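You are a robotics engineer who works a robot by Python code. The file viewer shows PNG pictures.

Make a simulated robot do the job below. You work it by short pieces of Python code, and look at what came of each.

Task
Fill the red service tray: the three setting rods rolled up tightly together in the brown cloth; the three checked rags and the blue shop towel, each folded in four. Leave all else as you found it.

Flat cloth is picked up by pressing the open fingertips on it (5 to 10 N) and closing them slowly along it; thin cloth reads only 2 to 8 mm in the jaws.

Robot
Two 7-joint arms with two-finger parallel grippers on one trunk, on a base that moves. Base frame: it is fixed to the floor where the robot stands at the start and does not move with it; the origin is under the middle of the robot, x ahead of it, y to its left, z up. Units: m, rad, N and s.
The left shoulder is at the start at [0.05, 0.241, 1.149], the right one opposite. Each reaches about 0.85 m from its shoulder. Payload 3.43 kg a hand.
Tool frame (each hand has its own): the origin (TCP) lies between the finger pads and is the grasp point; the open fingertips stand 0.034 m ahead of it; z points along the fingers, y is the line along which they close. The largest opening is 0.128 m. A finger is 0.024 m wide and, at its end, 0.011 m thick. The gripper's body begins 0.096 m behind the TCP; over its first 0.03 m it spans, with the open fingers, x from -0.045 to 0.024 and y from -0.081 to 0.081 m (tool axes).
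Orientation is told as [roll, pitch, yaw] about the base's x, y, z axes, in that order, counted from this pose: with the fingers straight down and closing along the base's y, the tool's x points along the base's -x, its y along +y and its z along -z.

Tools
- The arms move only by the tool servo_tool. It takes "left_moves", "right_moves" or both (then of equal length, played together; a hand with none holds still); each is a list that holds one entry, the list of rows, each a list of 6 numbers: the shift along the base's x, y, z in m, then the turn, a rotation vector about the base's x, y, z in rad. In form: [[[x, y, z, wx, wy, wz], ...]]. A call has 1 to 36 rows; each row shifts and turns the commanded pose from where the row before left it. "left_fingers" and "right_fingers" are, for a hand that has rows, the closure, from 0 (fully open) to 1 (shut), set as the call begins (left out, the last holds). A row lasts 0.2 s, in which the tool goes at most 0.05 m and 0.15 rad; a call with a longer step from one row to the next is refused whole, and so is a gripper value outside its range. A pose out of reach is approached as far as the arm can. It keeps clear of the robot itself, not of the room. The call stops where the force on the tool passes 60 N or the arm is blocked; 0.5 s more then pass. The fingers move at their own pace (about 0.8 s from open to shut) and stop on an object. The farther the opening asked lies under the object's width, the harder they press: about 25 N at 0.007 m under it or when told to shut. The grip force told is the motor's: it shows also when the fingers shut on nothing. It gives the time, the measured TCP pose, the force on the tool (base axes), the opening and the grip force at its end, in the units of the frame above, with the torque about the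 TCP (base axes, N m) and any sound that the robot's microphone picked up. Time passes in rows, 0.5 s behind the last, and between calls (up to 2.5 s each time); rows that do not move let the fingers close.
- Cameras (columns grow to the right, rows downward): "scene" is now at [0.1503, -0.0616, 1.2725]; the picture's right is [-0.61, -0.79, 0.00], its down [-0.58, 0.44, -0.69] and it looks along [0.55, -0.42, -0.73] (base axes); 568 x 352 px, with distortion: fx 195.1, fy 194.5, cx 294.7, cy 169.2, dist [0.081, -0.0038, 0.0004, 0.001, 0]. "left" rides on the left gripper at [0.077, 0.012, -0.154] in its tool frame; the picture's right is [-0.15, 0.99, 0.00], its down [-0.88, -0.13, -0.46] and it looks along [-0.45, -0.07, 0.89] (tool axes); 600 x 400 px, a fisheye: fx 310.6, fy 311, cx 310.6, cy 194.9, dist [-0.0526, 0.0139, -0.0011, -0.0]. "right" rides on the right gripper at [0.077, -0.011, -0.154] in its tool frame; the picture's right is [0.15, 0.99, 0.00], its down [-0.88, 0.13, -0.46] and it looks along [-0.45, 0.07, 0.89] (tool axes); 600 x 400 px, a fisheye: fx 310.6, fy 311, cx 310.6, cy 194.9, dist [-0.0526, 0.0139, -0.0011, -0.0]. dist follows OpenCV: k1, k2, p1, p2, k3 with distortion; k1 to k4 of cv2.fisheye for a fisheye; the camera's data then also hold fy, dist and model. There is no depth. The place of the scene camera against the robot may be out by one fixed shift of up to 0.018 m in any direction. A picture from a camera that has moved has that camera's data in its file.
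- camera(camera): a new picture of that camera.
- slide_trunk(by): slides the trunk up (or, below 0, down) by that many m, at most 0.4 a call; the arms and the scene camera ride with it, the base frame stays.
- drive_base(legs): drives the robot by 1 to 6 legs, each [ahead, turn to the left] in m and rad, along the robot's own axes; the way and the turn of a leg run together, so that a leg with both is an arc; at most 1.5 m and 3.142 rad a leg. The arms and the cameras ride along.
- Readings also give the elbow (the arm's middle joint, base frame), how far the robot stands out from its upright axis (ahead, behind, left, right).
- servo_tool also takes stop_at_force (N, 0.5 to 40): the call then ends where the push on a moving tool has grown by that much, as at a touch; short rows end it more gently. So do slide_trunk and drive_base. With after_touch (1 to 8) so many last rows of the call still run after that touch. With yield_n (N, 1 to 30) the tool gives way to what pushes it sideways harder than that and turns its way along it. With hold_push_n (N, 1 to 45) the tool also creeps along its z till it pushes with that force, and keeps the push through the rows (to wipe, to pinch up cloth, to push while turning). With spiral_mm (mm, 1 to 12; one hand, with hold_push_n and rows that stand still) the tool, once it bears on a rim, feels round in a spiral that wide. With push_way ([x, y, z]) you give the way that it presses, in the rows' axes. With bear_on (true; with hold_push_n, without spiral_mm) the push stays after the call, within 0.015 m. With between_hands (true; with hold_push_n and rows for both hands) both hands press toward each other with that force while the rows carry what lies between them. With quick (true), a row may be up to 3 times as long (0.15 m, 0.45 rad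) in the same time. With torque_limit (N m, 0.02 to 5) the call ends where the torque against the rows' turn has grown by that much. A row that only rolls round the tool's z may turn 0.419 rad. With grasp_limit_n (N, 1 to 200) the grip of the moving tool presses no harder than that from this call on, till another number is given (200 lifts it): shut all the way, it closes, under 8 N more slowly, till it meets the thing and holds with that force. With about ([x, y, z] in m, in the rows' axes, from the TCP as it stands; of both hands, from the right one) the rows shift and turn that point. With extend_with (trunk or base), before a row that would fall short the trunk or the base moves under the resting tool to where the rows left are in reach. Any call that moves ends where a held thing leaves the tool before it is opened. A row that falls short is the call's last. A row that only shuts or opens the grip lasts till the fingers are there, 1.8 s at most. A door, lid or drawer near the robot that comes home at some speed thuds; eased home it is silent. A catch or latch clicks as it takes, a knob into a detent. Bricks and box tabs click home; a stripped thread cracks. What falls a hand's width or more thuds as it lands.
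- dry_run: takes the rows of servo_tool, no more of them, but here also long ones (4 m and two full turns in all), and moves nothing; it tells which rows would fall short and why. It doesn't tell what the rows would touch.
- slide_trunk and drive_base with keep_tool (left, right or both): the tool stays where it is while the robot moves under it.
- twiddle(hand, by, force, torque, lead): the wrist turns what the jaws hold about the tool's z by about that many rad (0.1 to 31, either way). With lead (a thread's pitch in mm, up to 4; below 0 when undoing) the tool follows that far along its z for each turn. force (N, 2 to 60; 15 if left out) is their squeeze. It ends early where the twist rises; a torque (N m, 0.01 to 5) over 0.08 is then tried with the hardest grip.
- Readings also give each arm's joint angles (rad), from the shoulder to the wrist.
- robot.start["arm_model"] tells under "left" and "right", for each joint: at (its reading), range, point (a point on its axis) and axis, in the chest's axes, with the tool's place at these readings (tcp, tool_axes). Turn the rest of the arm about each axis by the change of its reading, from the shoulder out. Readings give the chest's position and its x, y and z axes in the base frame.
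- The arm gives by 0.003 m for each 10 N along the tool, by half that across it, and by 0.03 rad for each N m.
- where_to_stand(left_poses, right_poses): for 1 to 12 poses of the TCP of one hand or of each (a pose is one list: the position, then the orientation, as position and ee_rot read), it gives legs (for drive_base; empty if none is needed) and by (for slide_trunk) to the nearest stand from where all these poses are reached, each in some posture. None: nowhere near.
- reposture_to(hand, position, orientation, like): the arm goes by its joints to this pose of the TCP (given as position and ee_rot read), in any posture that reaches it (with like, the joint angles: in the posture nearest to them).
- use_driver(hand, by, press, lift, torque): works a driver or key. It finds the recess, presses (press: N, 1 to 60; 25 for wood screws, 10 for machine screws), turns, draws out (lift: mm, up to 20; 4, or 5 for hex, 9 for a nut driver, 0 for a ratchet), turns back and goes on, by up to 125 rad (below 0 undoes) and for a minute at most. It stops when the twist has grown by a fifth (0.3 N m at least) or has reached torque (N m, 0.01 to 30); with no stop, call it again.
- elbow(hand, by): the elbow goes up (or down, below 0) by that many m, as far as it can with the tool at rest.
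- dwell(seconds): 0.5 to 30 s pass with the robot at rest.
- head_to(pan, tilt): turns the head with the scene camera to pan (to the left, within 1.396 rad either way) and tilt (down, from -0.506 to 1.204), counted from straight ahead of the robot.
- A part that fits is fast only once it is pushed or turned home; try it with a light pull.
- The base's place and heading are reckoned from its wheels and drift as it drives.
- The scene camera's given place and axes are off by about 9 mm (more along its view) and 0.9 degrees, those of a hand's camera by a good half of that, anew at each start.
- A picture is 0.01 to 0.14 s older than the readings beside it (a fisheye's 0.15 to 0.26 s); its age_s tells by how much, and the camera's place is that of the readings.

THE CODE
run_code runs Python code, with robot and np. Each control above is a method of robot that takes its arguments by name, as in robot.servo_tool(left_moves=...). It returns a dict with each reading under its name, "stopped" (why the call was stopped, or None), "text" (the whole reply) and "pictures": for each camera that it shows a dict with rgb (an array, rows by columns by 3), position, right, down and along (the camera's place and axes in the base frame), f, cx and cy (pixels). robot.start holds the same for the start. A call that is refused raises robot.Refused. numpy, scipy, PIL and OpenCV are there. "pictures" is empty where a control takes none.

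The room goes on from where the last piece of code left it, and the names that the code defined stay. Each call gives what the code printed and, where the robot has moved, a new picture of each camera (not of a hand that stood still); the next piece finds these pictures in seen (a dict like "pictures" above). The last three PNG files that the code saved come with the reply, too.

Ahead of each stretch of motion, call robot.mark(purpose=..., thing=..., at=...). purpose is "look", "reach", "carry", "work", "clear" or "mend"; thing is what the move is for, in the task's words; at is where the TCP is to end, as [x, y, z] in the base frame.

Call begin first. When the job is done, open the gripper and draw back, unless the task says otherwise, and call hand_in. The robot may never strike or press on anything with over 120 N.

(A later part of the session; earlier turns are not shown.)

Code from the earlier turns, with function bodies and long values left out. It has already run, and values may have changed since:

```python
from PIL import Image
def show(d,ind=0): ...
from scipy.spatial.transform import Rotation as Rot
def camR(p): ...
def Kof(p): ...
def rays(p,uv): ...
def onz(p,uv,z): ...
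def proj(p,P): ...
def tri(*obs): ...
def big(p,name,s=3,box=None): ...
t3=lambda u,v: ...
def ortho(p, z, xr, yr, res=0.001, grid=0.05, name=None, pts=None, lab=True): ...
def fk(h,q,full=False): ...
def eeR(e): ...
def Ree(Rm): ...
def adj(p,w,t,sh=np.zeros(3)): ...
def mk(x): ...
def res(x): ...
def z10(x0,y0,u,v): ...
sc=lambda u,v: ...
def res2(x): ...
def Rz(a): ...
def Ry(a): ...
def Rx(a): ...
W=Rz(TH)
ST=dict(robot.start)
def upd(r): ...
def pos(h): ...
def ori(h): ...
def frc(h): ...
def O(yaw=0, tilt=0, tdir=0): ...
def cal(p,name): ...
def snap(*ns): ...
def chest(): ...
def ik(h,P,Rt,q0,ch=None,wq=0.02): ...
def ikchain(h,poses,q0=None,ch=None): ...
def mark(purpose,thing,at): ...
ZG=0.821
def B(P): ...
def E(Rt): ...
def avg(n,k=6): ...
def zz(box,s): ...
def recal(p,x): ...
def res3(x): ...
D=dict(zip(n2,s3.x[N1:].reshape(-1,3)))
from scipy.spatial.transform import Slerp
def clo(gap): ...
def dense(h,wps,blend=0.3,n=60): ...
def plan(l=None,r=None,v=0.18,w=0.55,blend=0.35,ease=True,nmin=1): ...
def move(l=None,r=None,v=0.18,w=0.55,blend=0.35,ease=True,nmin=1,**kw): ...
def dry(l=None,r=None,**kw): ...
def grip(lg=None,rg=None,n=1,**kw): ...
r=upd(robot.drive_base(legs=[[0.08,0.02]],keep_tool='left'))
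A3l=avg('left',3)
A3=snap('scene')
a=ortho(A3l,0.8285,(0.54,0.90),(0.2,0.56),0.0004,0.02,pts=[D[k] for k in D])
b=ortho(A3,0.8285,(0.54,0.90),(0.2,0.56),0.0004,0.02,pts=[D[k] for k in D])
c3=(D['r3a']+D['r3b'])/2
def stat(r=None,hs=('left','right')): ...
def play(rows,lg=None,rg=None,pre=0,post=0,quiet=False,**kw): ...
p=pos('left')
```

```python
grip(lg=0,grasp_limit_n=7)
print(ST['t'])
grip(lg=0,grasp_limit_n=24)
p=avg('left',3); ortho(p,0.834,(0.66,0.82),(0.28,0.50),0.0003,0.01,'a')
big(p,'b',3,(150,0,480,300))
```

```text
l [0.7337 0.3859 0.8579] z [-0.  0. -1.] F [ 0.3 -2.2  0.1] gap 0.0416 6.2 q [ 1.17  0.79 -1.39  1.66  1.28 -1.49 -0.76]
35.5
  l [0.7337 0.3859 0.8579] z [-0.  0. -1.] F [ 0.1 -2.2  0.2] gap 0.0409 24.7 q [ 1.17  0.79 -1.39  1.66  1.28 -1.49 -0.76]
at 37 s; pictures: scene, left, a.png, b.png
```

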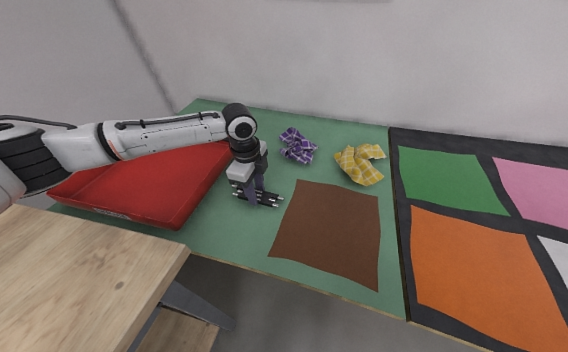

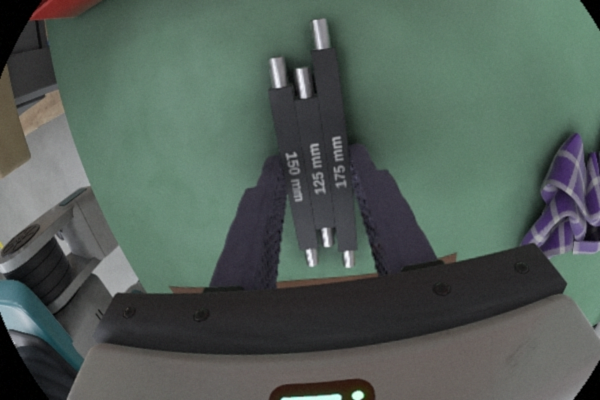

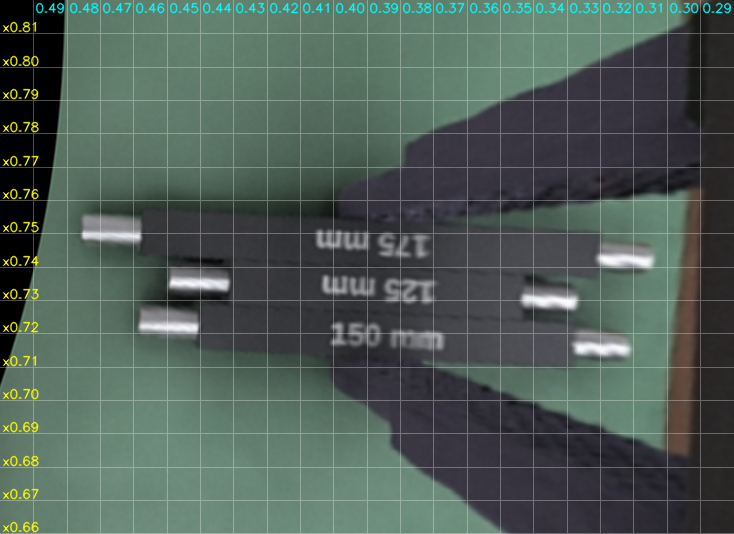

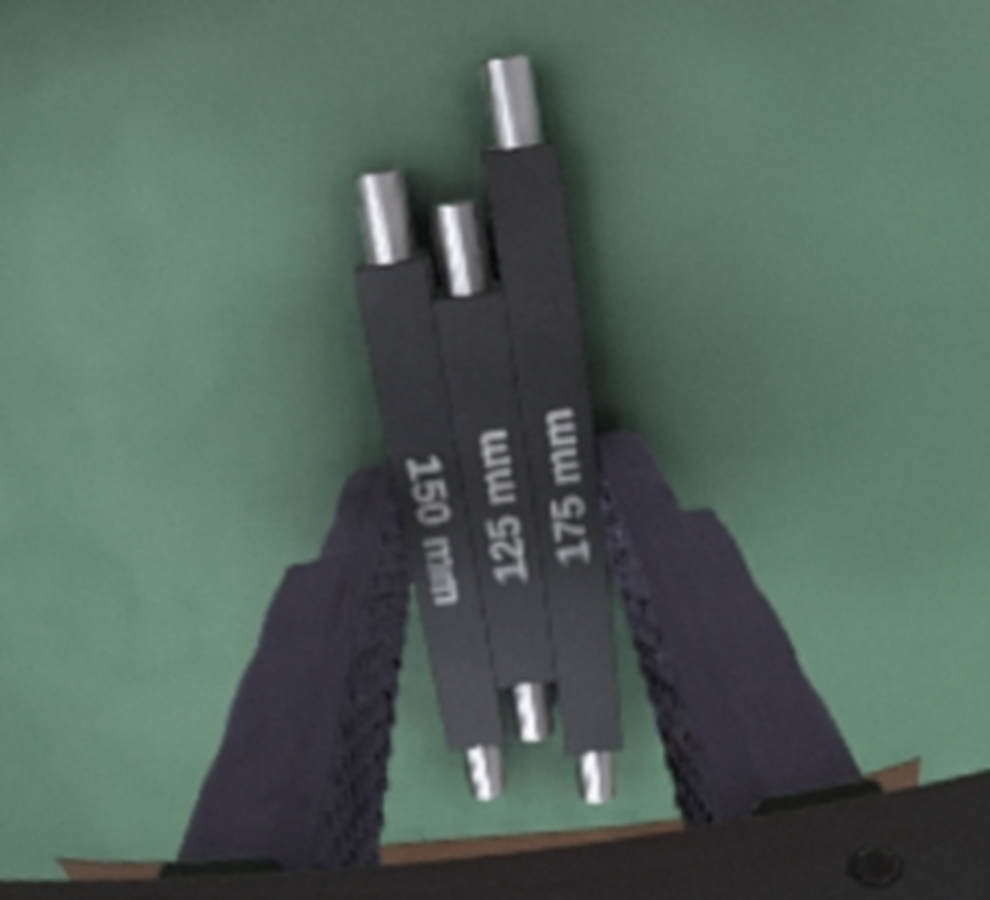

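```python
mark('carry','the three setting rods',(0.675,0.159,0.86))
p=pos('left')
move(l=[(p[0],p[1],0.90),((0.675,0.159,0.90),O(-91.7)),(0.675,0.159,0.867)],v=0.14,blend=0.3)
move(l=[(0.675,0.159,0.859)],v=0.02,ease=False,post=2)
p=avg('left',3); big(p,'a',2)
```

```text
l [0.6752 0.1583 0.8655] z [-0. -0. -1.] F [-0.3 -1.5 -2.9] gap 0.0409 25.5 q [ 1.2   0.24 -1.48  1.62  1.21 -1.59 -0.24]
  l [0.6752 0.1593 0.8587] z [-0. -0. -1.] F [ 0.6 -1.2 -1.4] gap 0.0409 24.7 q [ 1.19  0.24 -1.48  1.61  1.2  -1.58 -0.24]
at 41 s; pictures: scene, left, a.png
```

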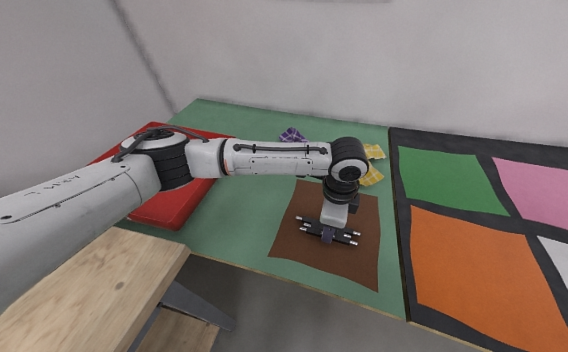

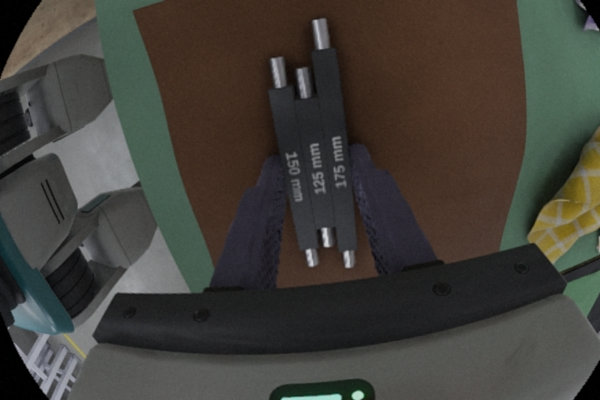

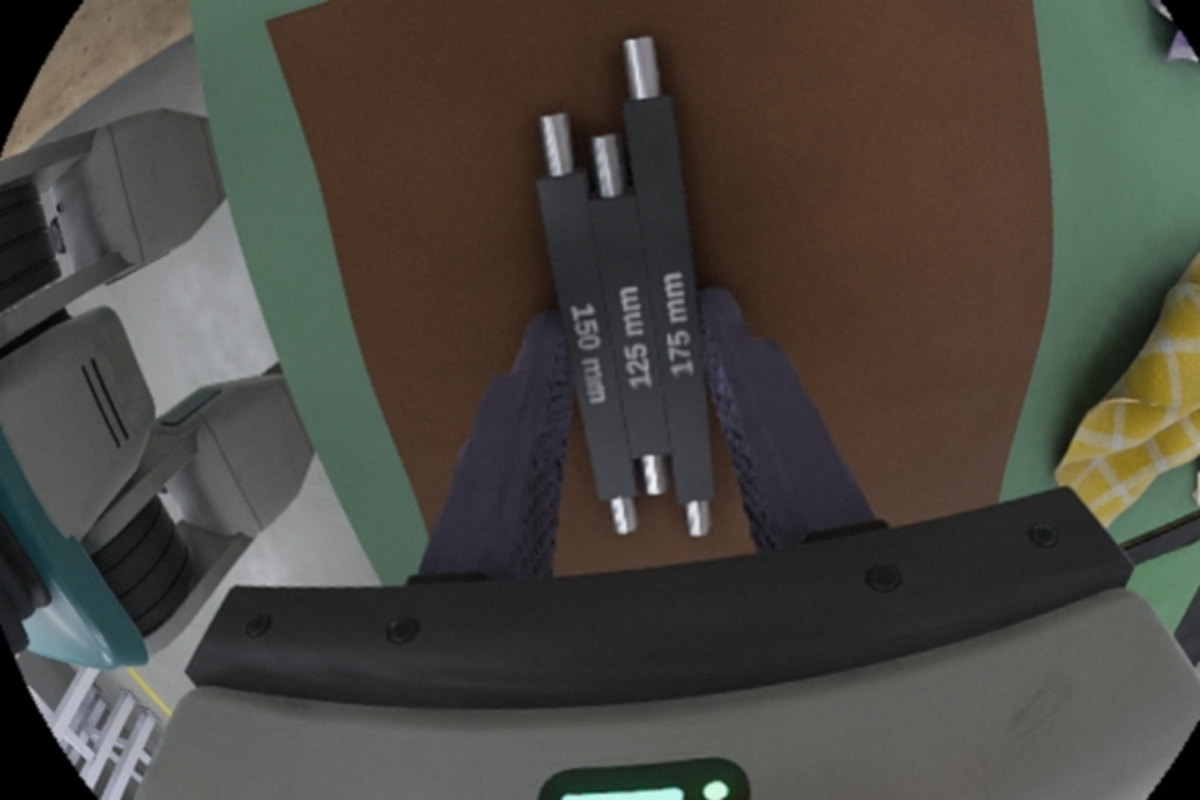

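```python
mark('clear','the three setting rods',(0.675,0.159,0.90))
grip(lg=0.052)
mark('reach','the near edge of the brown cloth',(0.607,0.232,0.90))
pr=pos('right')
Lp=[(0.675,0.159,0.905),((0.62,0.232,0.915),O(-91.7)),(0.607,0.232,0.90)]
Rp=[((0.565,-0.22,1.04),O(15)),((0.59,0.02,0.94),O(80)),((0.602,0.088,0.90),O(88.3))]
move(l=Lp,r=Rp,rg=0.04,v=0.2,w=0.65)
pl=avg('left',3); pr=avg('right',3)
a=ortho(pl,ZG,(0.54,0.86),(0.0,0.34),0.0004,0.02); b=ortho(pr,ZG,(0.54,0.86),(0.0,0.34),0.0004,0.02)
Image.fromarray(np.hstack([a,b])).save('a.png')
for t in(20,30,40):
    ikchain('left',[((0.675,0.232,0.875),O(-91.7,t,180))]); ikchain('right',[((0.675,0.088,0.875),O(88.3,t,180))])
```

```text
l [0.6754 0.1593 0.8602] z [-0. -0. -1.] F [-0.3 -1.1  0.3] gap 0.052 0.0 q [ 1.19  0.24 -1.48  1.61  1.2  -1.58 -0.24]
  l [0.6061 0.2318 0.8998] z [-0. -0. -1.] F [2.1 0.7 2.2] gap 0.052 0.0 q [ 1.19  0.51 -1.43  2.06  1.25 -1.68 -0.09]
  r [0.6017 0.0882 0.8999] z [-0. -0. -1.] F [-0.7  0.6  1.5] gap 0.0396 0.1 q [ 1.14  0.46 -1.38  2.04  1.22 -1.74 -0.03]
left [0.675 0.232 0.875] q [ 1.18  0.34 -1.35  1.42  1.5  -1.76 -0.53] err 0.000 0.000 elbow [0.59 0.48 1.1 ]
right [0.675 0.088 0.875] q [ 1.14  0.29 -1.3   1.38  1.45 -1.8  -0.48] err 0.000 0.000 elbow [ 0.58 -0.16  1.09]
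left [0.675 0.232 0.875] q [ 1.16  0.26 -1.32  1.19  1.57 -1.87 -0.65] err 0.000 0.000 elbow [0.59 0.45 1.09]
right [0.675 0.088 0.875] q [ 1.14  0.2  -1.27  1.15  1.52 -1.9  -0.59] err 0.000 0.000 elbow [ 0.59 -0.13  1.09]
left [0.675 0.232 0.875] q [ 1.17  0.15 -1.32  0.92  1.63 -1.98 -0.77] err 0.000 0.000 elbow [0.6  0.42 1.09]
right [0.675 0.088 0.875] q [ 1.17  0.1  -1.32  0.87  1.62 -1.98 -0.73] err 0.000 0.000 elbow [ 0.59 -0.1   1.09]
at 45 s; pictures: scene, right, left, a.png
```

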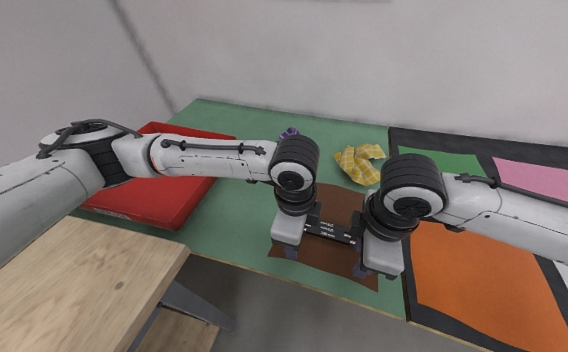

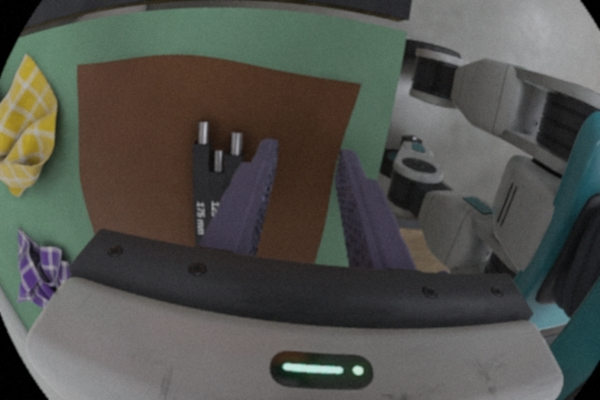

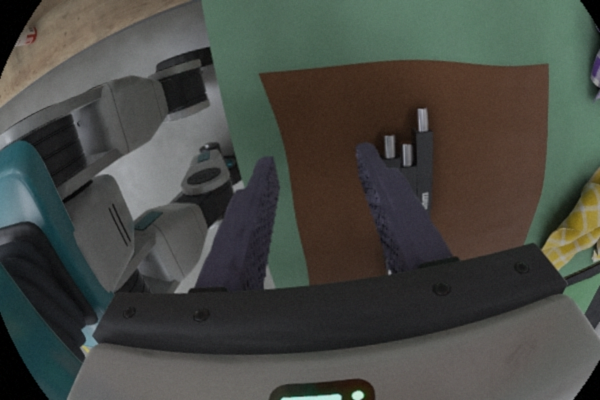

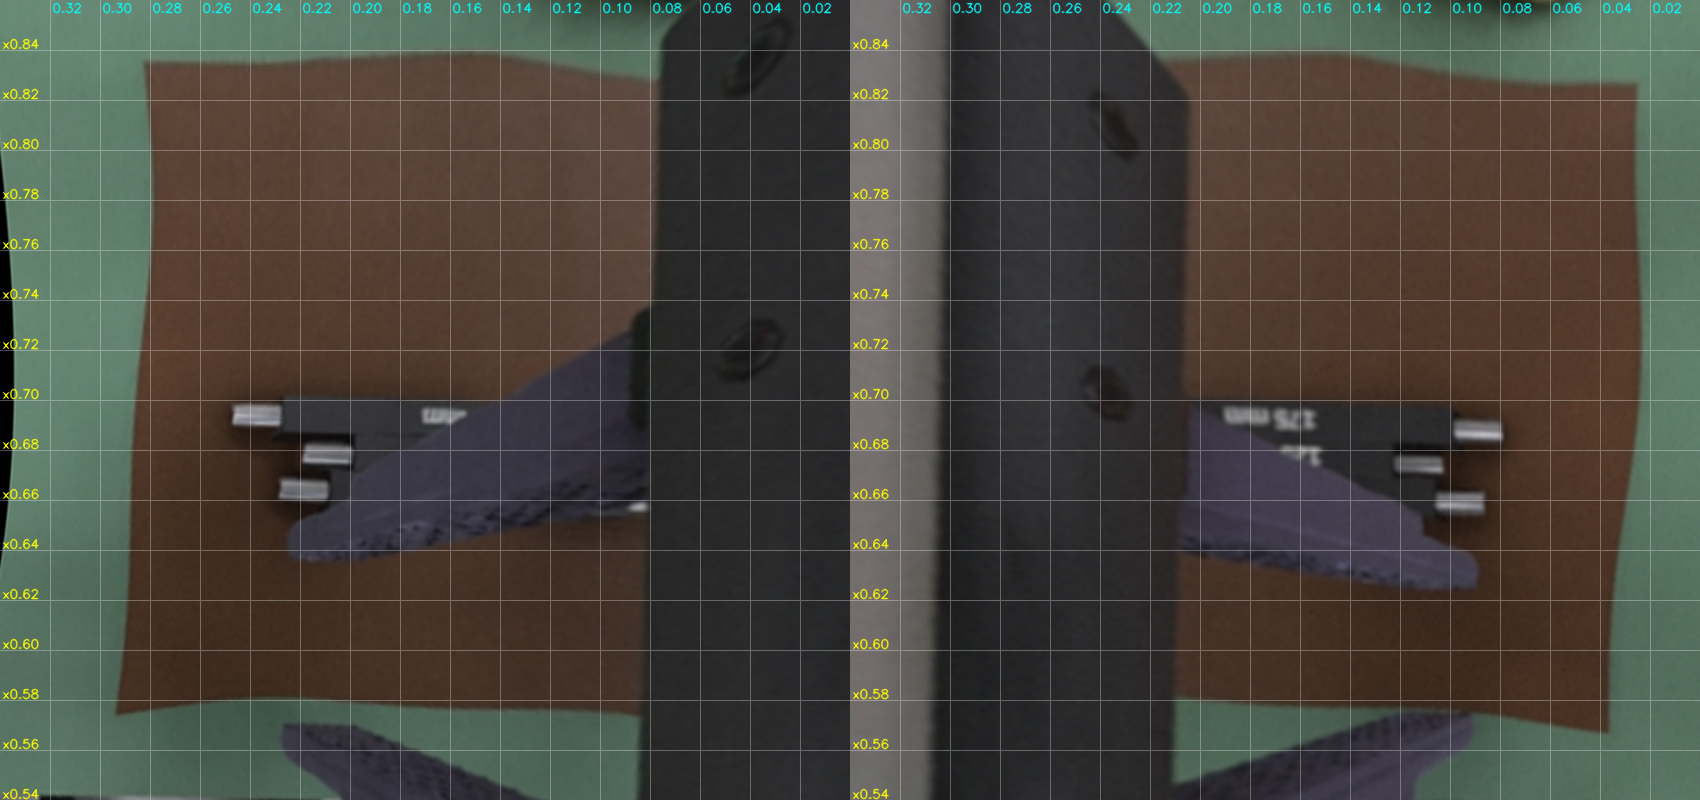

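```python
move(l=[((0.603,0.232,0.859),O(-91.7))],r=[((0.597,0.088,0.859),O(88.3))],lg=0.03,rg=0.03,v=0.08)
mark('work','the near edge of the brown cloth',(0.603,0.232,0.855))
play({'left':np.zeros((5,6)),'right':np.zeros((5,6))},hold_push_n=7)
print(ST['t'])
grip(lg=0,rg=0,grasp_limit_n=7,hold_push_n=7,n=6)
print(ST['t'])
pl=avg('left',3); pr=avg('right',3)
def two(pa,pb,name='a',box=(130,20,490,300),s=2.5,g=1.3):
    ims=[np.array(Image.fromarray(p['rgb']).crop(box).resize((int((box[2]-box[0])*s),int((box[3]-box[1])*s)),Image.BICUBIC)) for p in(pa,pb)]
    Image.fromarray(np.clip(np.hstack(ims)*g,0,255).astype(np.uint8)).save(name+'.png')
two(pl,pr,g=1.7)
```

```text
l [0.604  0.2323 0.8585] z [-0.  0. -1.] F [-0.  -1.9 -0.5] gap 0.0299 0.0 q [ 1.12  0.52 -1.49  2.02  1.16 -1.61 -0.1 ]
  r [0.5969 0.0877 0.8592] z [ 0.    0.01 -1.  ] F [-0.8  1.3  0.1] gap 0.0294 0.1 q [ 1.06  0.47 -1.44  2.03  1.12 -1.66 -0.04]
  l [0.604  0.2324 0.8553] z [-0.  0. -1.] F [-0.2  0.6  8.1] gap 0.0299 0.1 q [ 1.11  0.52 -1.49  2.02  1.15 -1.61 -0.11]
  r [0.5972 0.0877 0.8551] z [ 0.    0.01 -1.  ] F [-0.3 -0.3  7.9] gap 0.0294 0.0 q [ 1.06  0.47 -1.44  2.02  1.11 -1.66 -0.05]
47.6
  l [0.6041 0.2318 0.8553] z [ 0. -0. -1.] F [ 1.7 -1.2  7.7] gap 0.0021 7.3 q [ 1.11  0.52 -1.49  2.02  1.15 -1.61 -0.1 ]
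  r [0.5977 0.0884 0.8551] z [ 0.  0. -1.] F [-0.9  0.   5.1] gap 0.0018 13.5 q [ 1.06  0.47 -1.44  2.01  1.11 -1.66 -0.04]
51.0
at 51 s; pictures: scene, right, left, a.png
```

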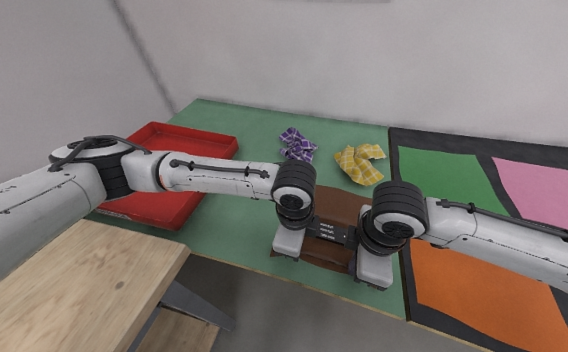

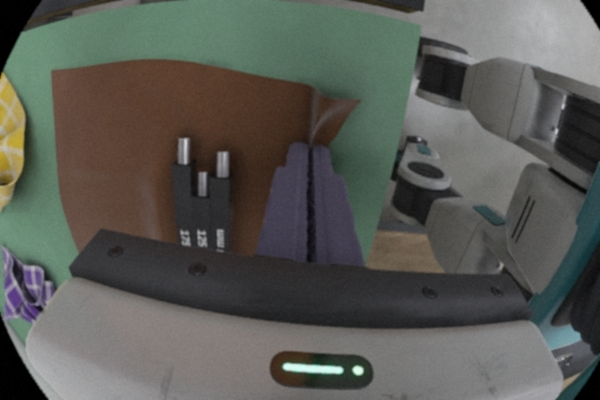

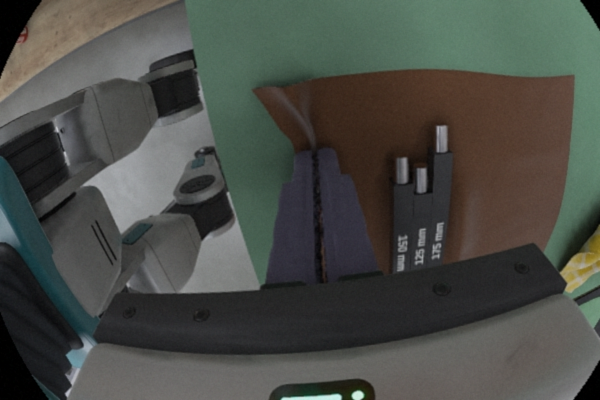

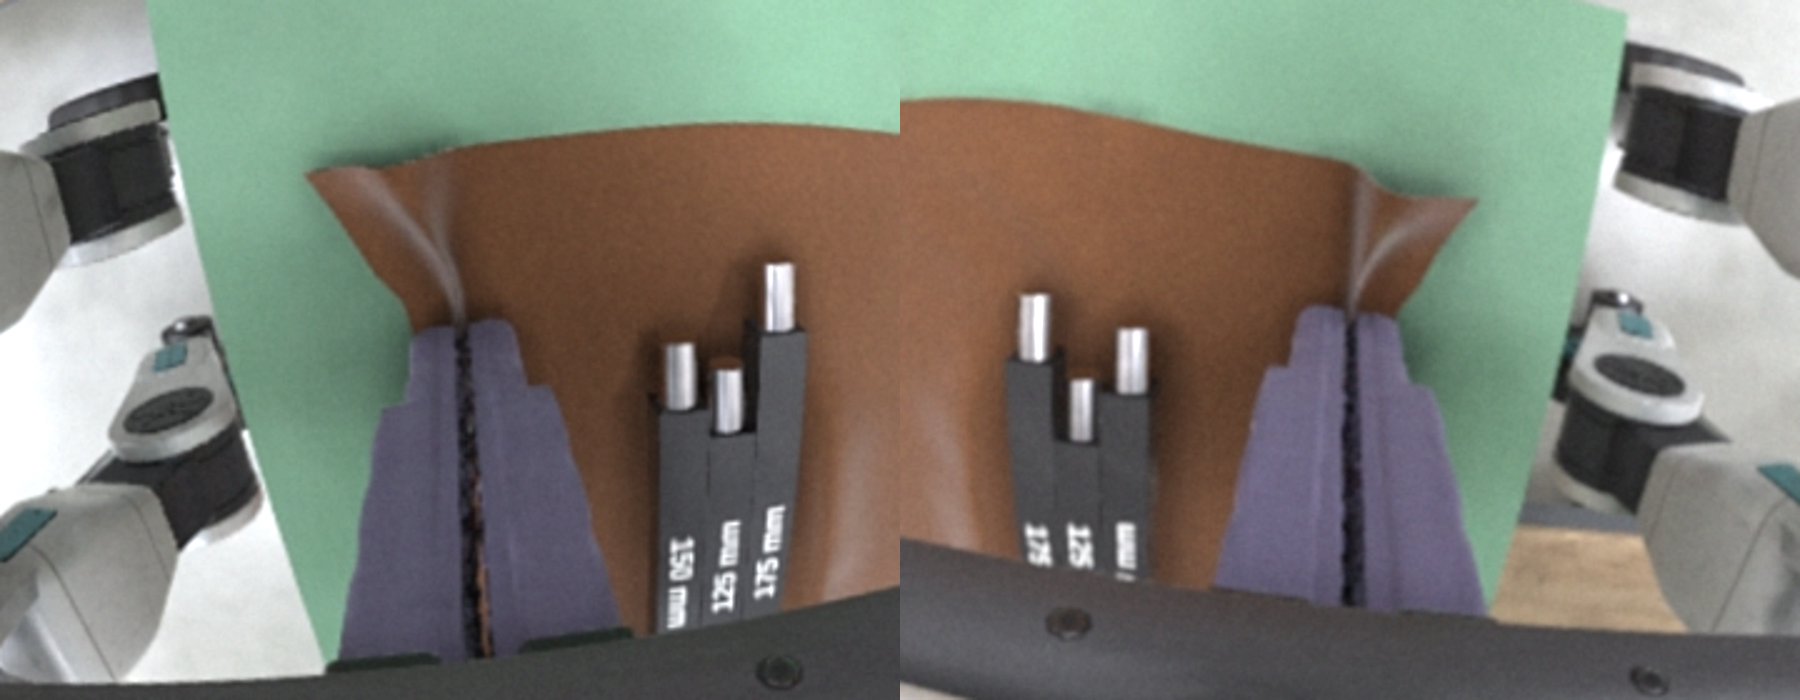

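```python
ZG=0.8225
a=ortho(pl,ZG,(0.54,0.86),(0.0,0.34),0.0004,0.02); b=ortho(pr,ZG,(0.54,0.86),(0.0,0.34),0.0004,0.02)
Image.fromarray(np.clip(np.hstack([a,b])*1.4,0,255).astype(np.uint8)).save('a.png')
S=avg('scene',3); big(S,'b',8,(255,165,425,300))
```

```text
at 51 s; pictures: a.png, b.png
```

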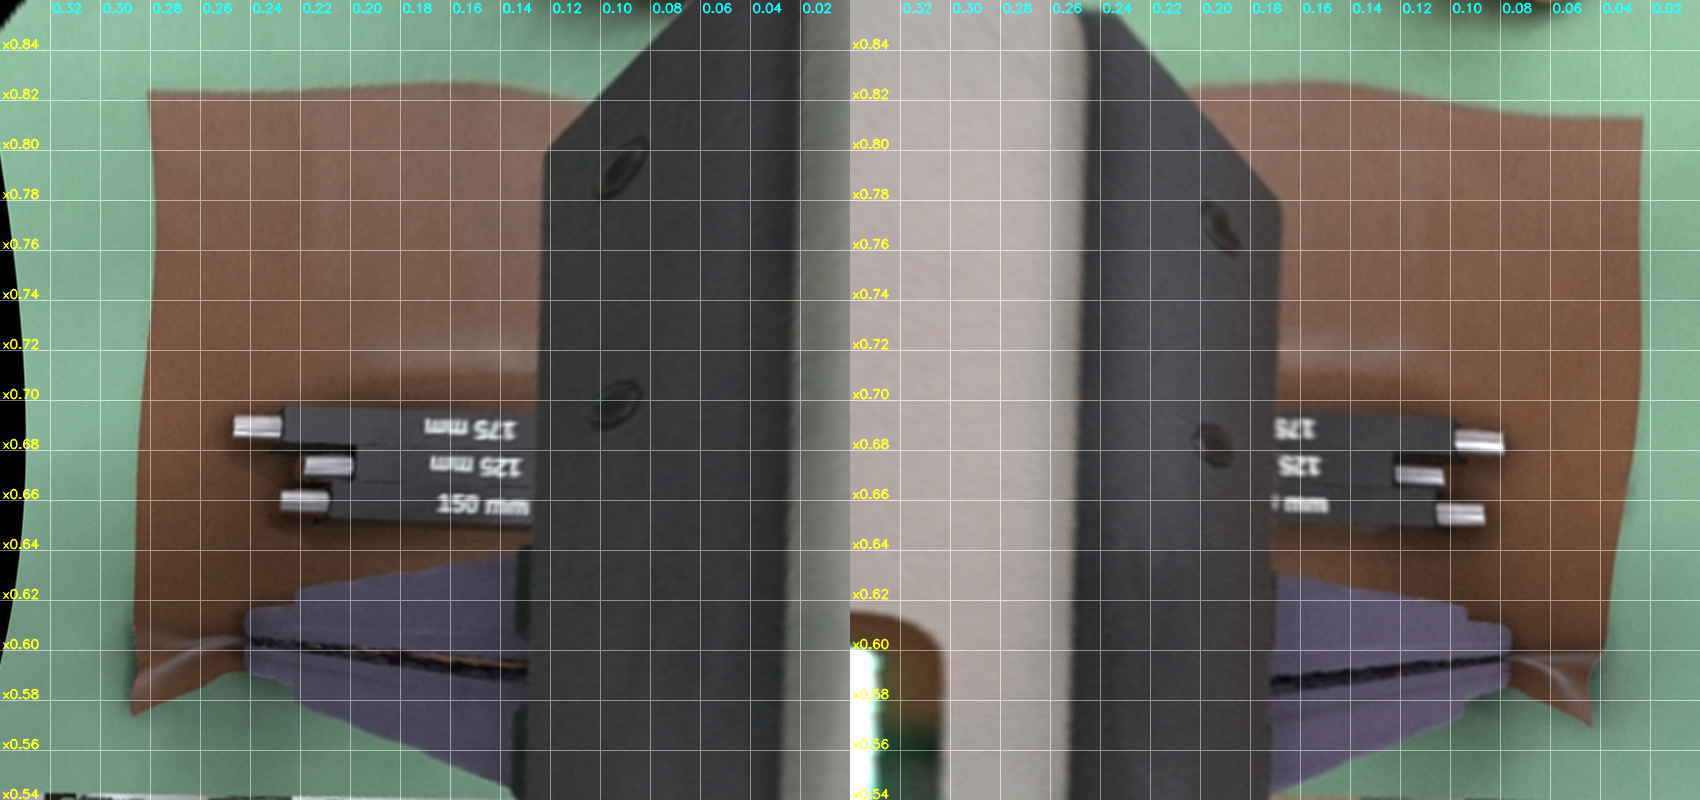

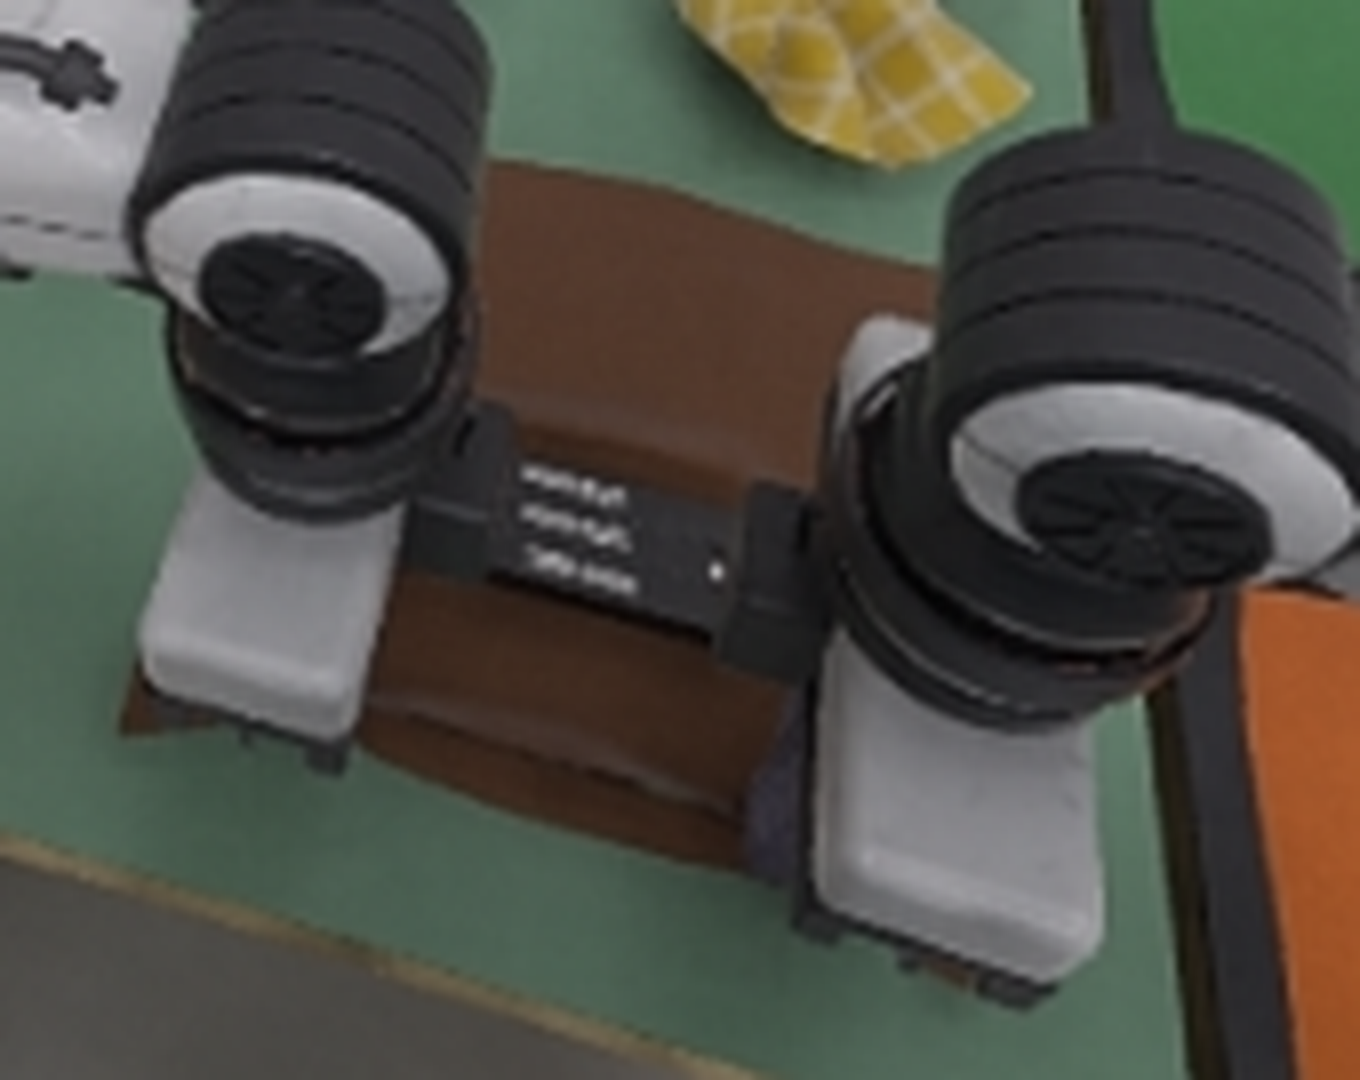

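```python
def tip(P,Rt): return (np.array(P,float)-0.034*Rt[:,2],Rt)
def tpos(h): return pos(h)+0.034*ori(h)[:,2]
arc=[(-0.045,0.842,0),(-0.030,0.860,6),(0.0,0.869,15),(0.022,0.862,25),(0.033,0.846,32)]
Lp=[tip((0.653+dx,0.232,z),O(-91.7,t,180)) for dx,z,t in arc]
Rp=[tip((0.649+dx,0.088,z),O(88.3,t,180)) for dx,z,t in arc]
mark('work','the brown cloth over the rods',Lp[-1][0])
move(l=Lp,r=Rp,v=0.07,w=0.35,blend=0.5)
pl=avg('left',3); pr=avg('right',3); two(pl,pr,g=1.7)
S=avg('scene',3); big(S,'b',8,(255,165,425,300))
```

```text
l [0.7031 0.2324 0.871 ] z [-0.53  0.01 -0.85] F [0.4 0.1 1.8] gap 0.0021 7.3 q [ 1.22  0.16 -1.38  0.94  1.6  -1.87 -0.79]
  r [0.6992 0.0877 0.8728] z [-0.52  0.   -0.85] F [-0.6  0.3  0. ] gap 0.0018 13.8 q [ 1.23  0.13 -1.39  0.94  1.61 -1.86 -0.72]
at 54 s; pictures: scene, right, left, a.png, b.png
```

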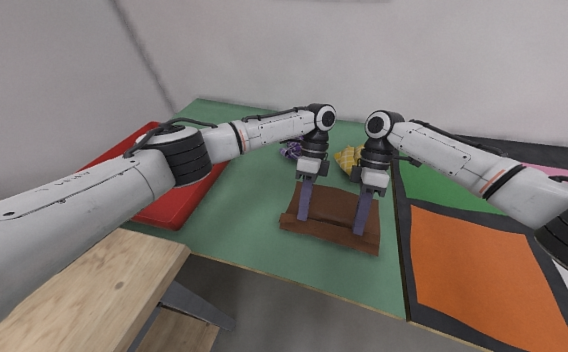

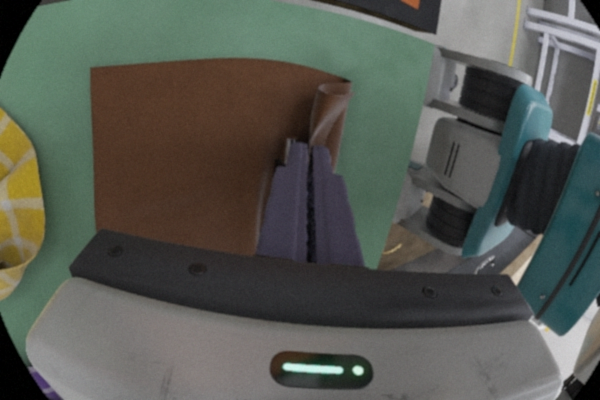

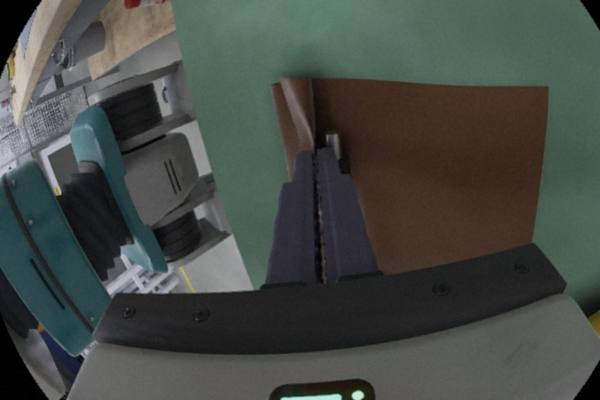

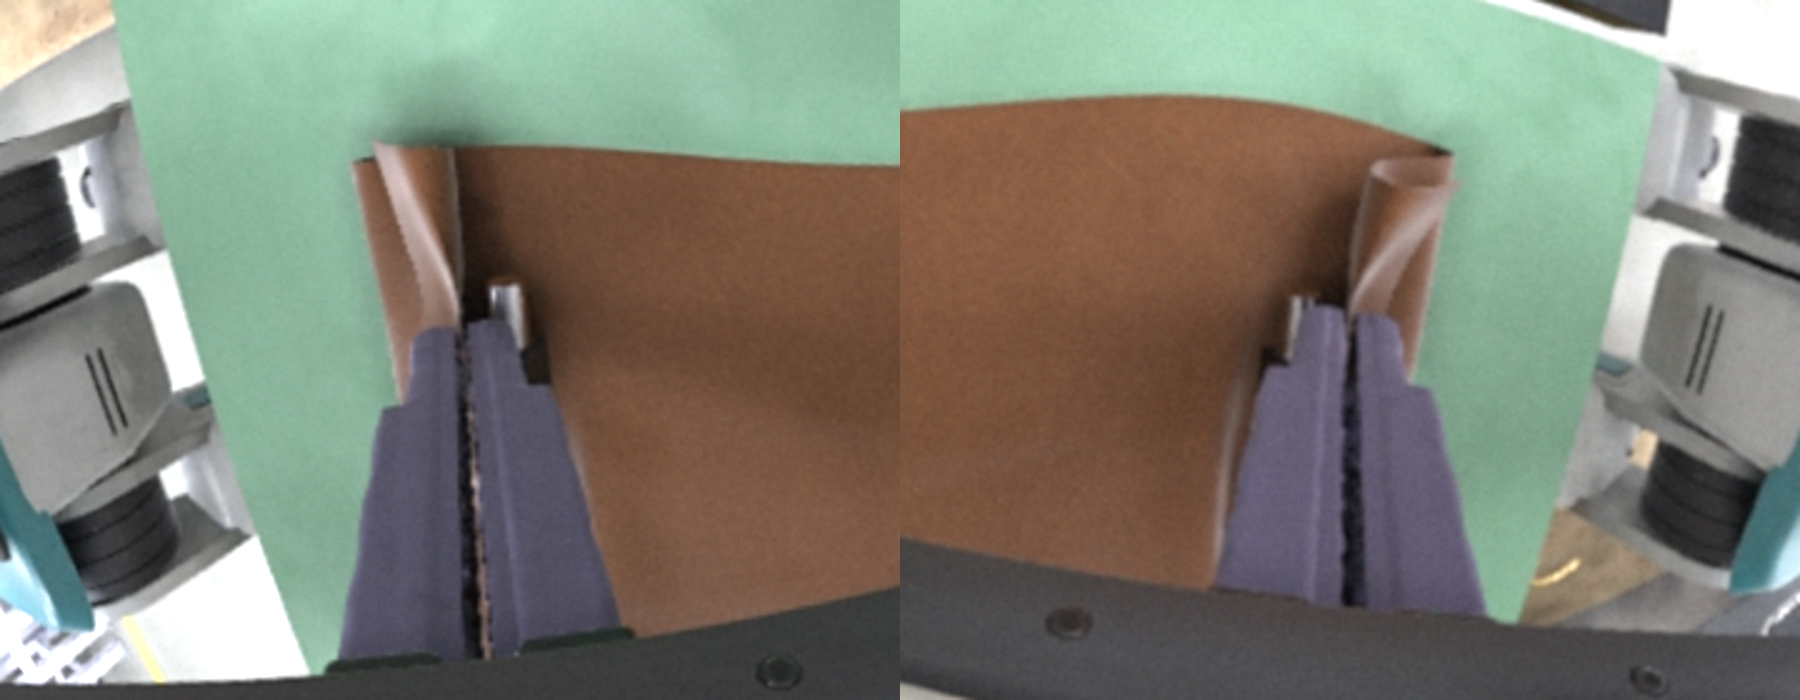

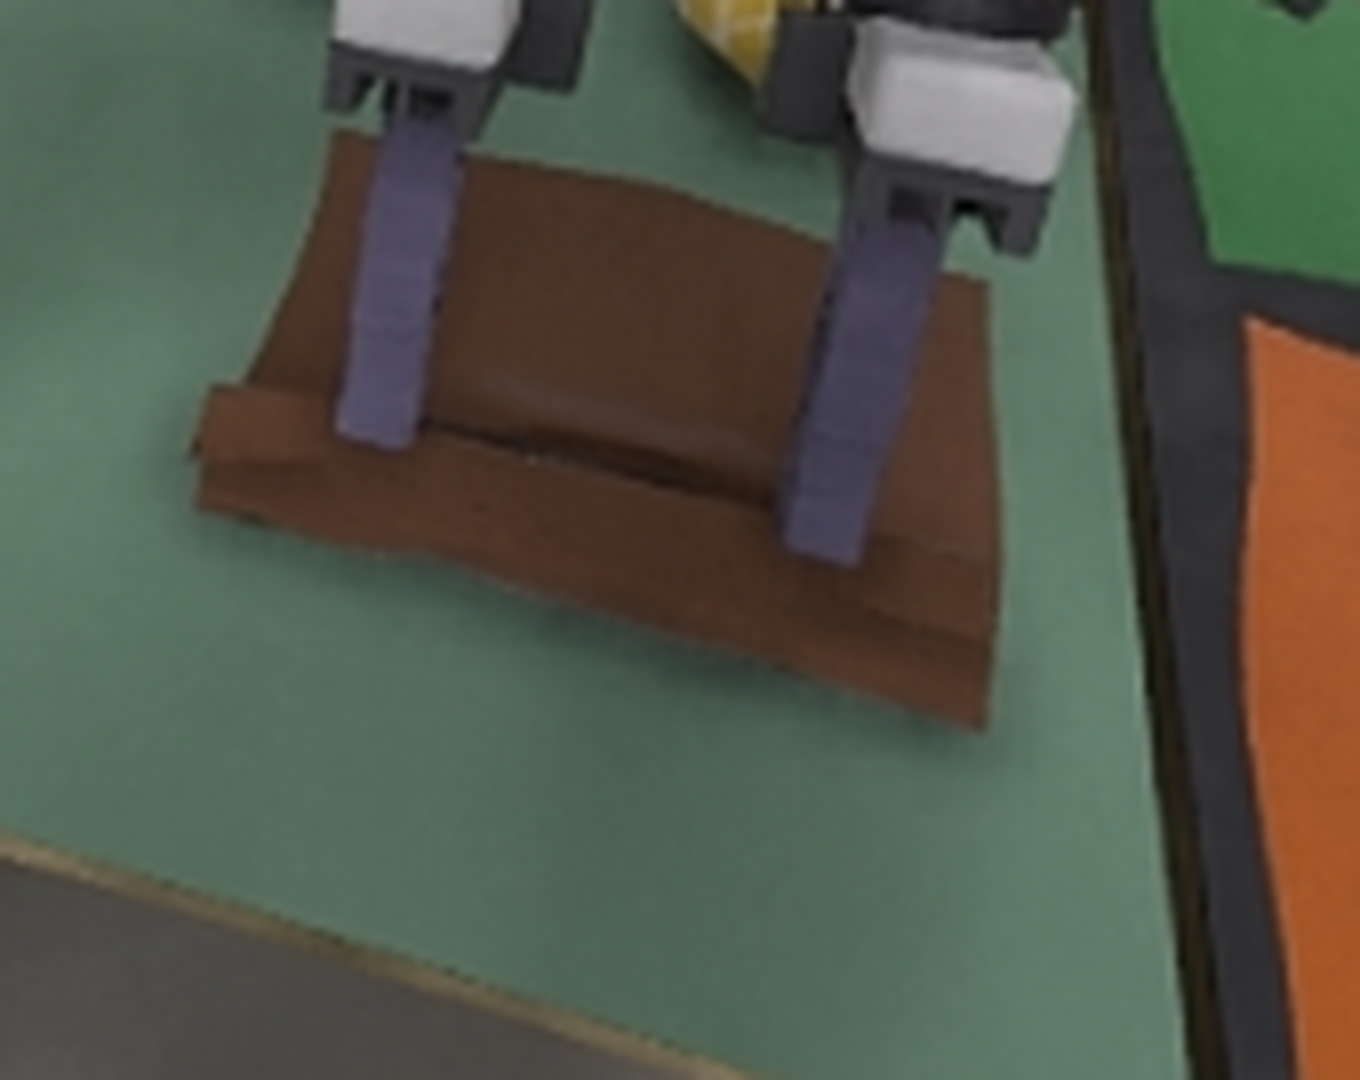

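```python
tl,tr=tpos('left'),tpos('right'); print(tl,tr)
Lp=[tip(tl+(0.006,0,0.003),O(-91.7,25,180))]; Rp=[tip(tr+(0.006,0,0.002),O(88.3,25,180))]
move(l=Lp,r=Rp,v=0.02,w=0.2,lg=0.018,rg=0.018,pre=1,ease=False,nmin=3)
pl=avg('left',3); pr=avg('right',3); two(pl,pr,g=1.7)
S=avg('scene',3); big(S,'b',8,(255,165,425,300))
```

```text
[0.6851 0.2327 0.8421] [0.6814 0.0878 0.8439]
  l [0.7056 0.232  0.8766] z [-0.42 -0.   -0.91] F [ 1.8 -2.  -1.5] gap 0.0179 0.1 q [ 1.22  0.24 -1.37  1.13  1.56 -1.8  -0.7 ]
  r [0.702  0.0878 0.8767] z [-0.43 -0.   -0.9 ] F [-0.4 -1.   0.4] gap 0.0177 0.1 q [ 1.23  0.2  -1.38  1.1   1.57 -1.8  -0.64]
at 56 s; pictures: scene, right, left, a.png, b.png
```

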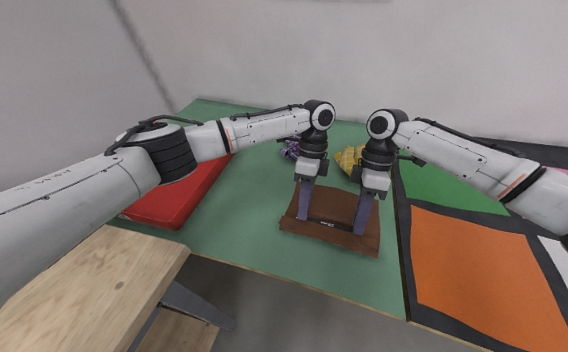

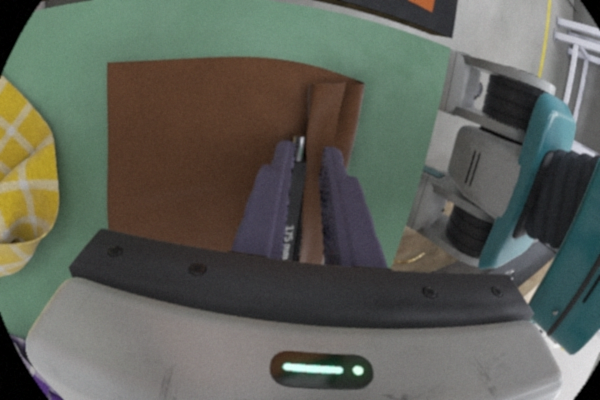

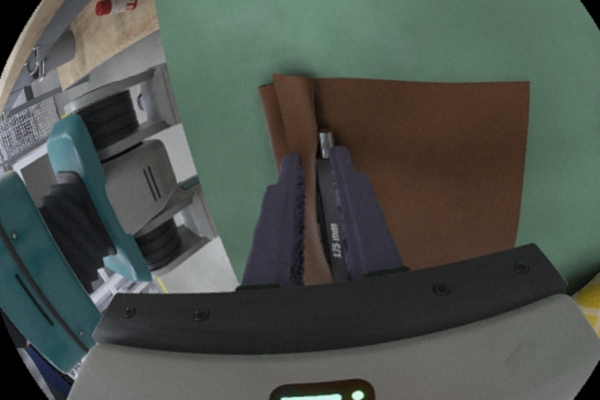

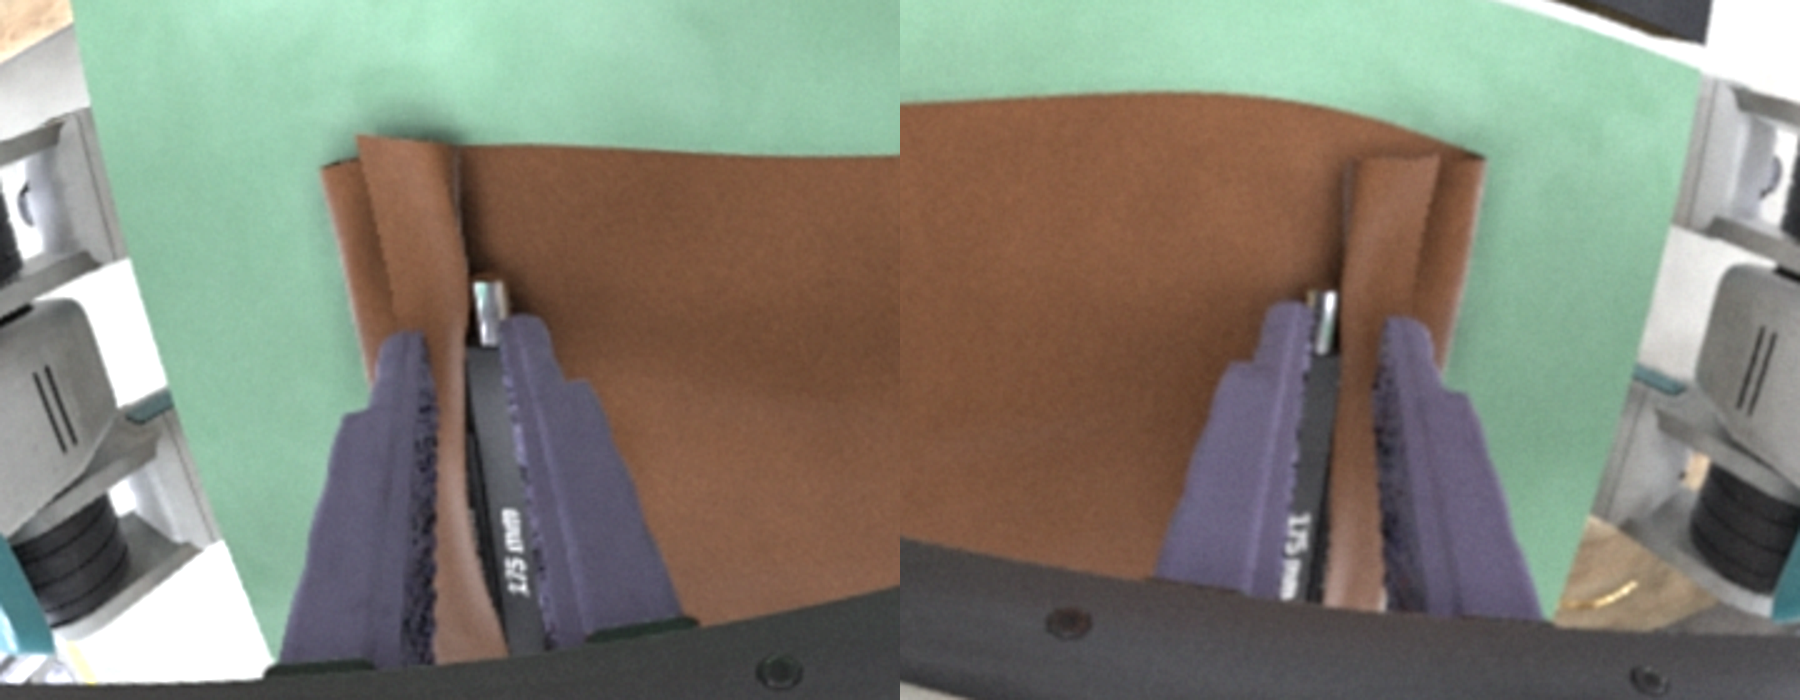

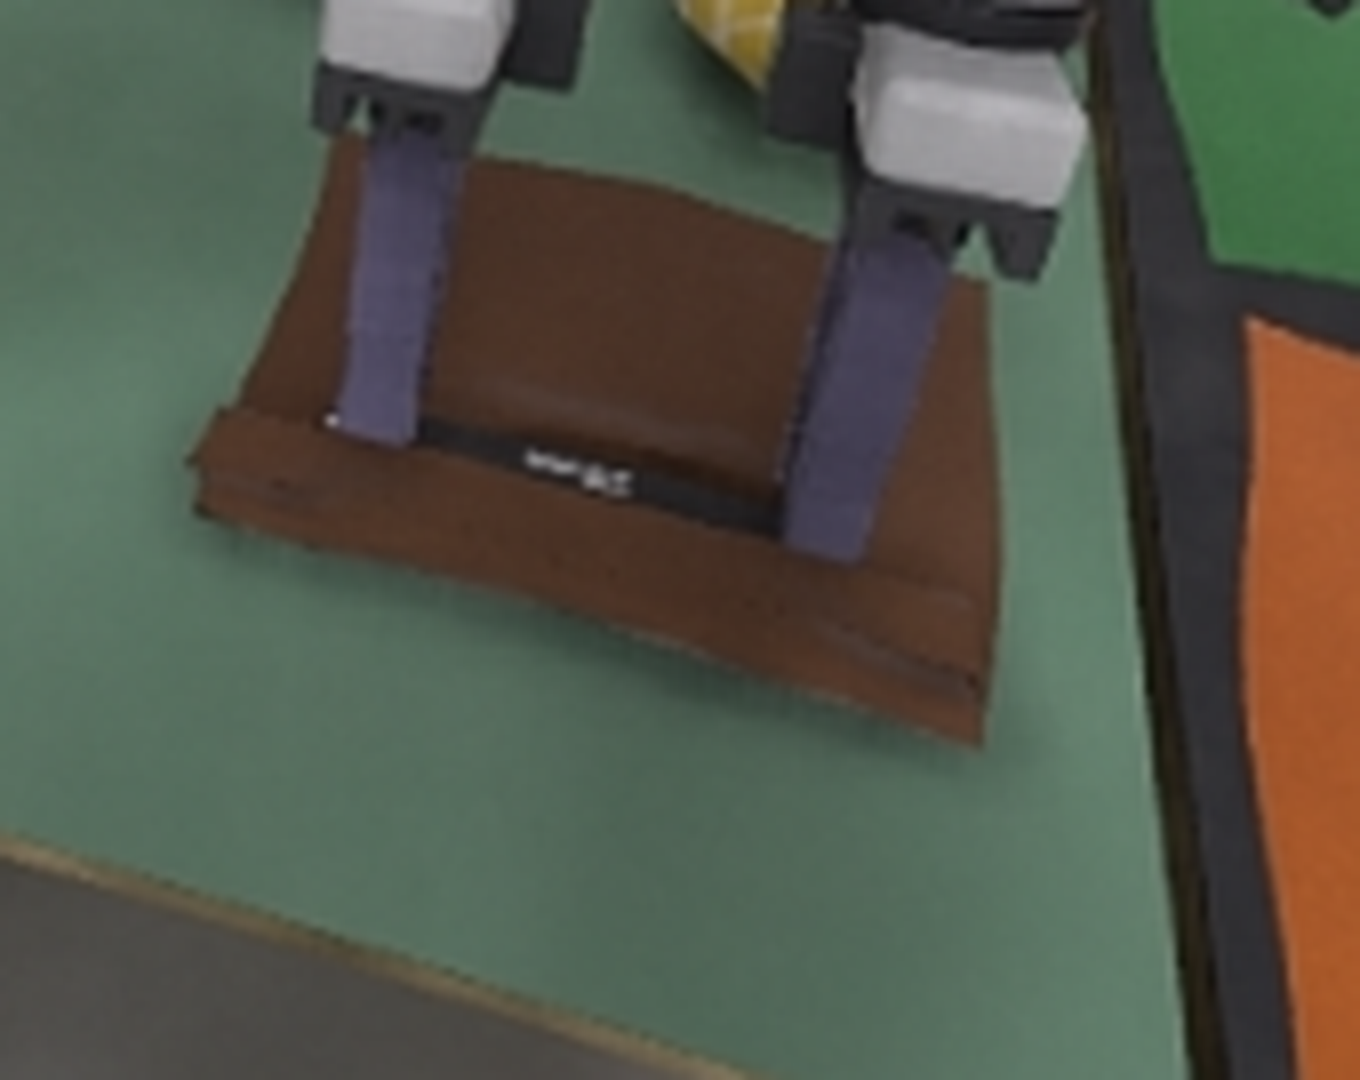

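```python
a=ortho(pl,0.839,(0.62,0.74),(0.12,0.32),0.00022,0.01); b=ortho(pr,0.839,(0.62,0.74),(0.0,0.20),0.00022,0.01); c=ortho(S,0.839,(0.62,0.74),(-0.04,0.36),0.00022,0.01)
ab=np.hstack([a,b]); Image.fromarray(np.clip(np.vstack([ab[:,:c.shape[1]],c])*1.6,0,255).astype(np.uint8)).save('a.png')
```

```text
at 56 s; pictures: a.png
```

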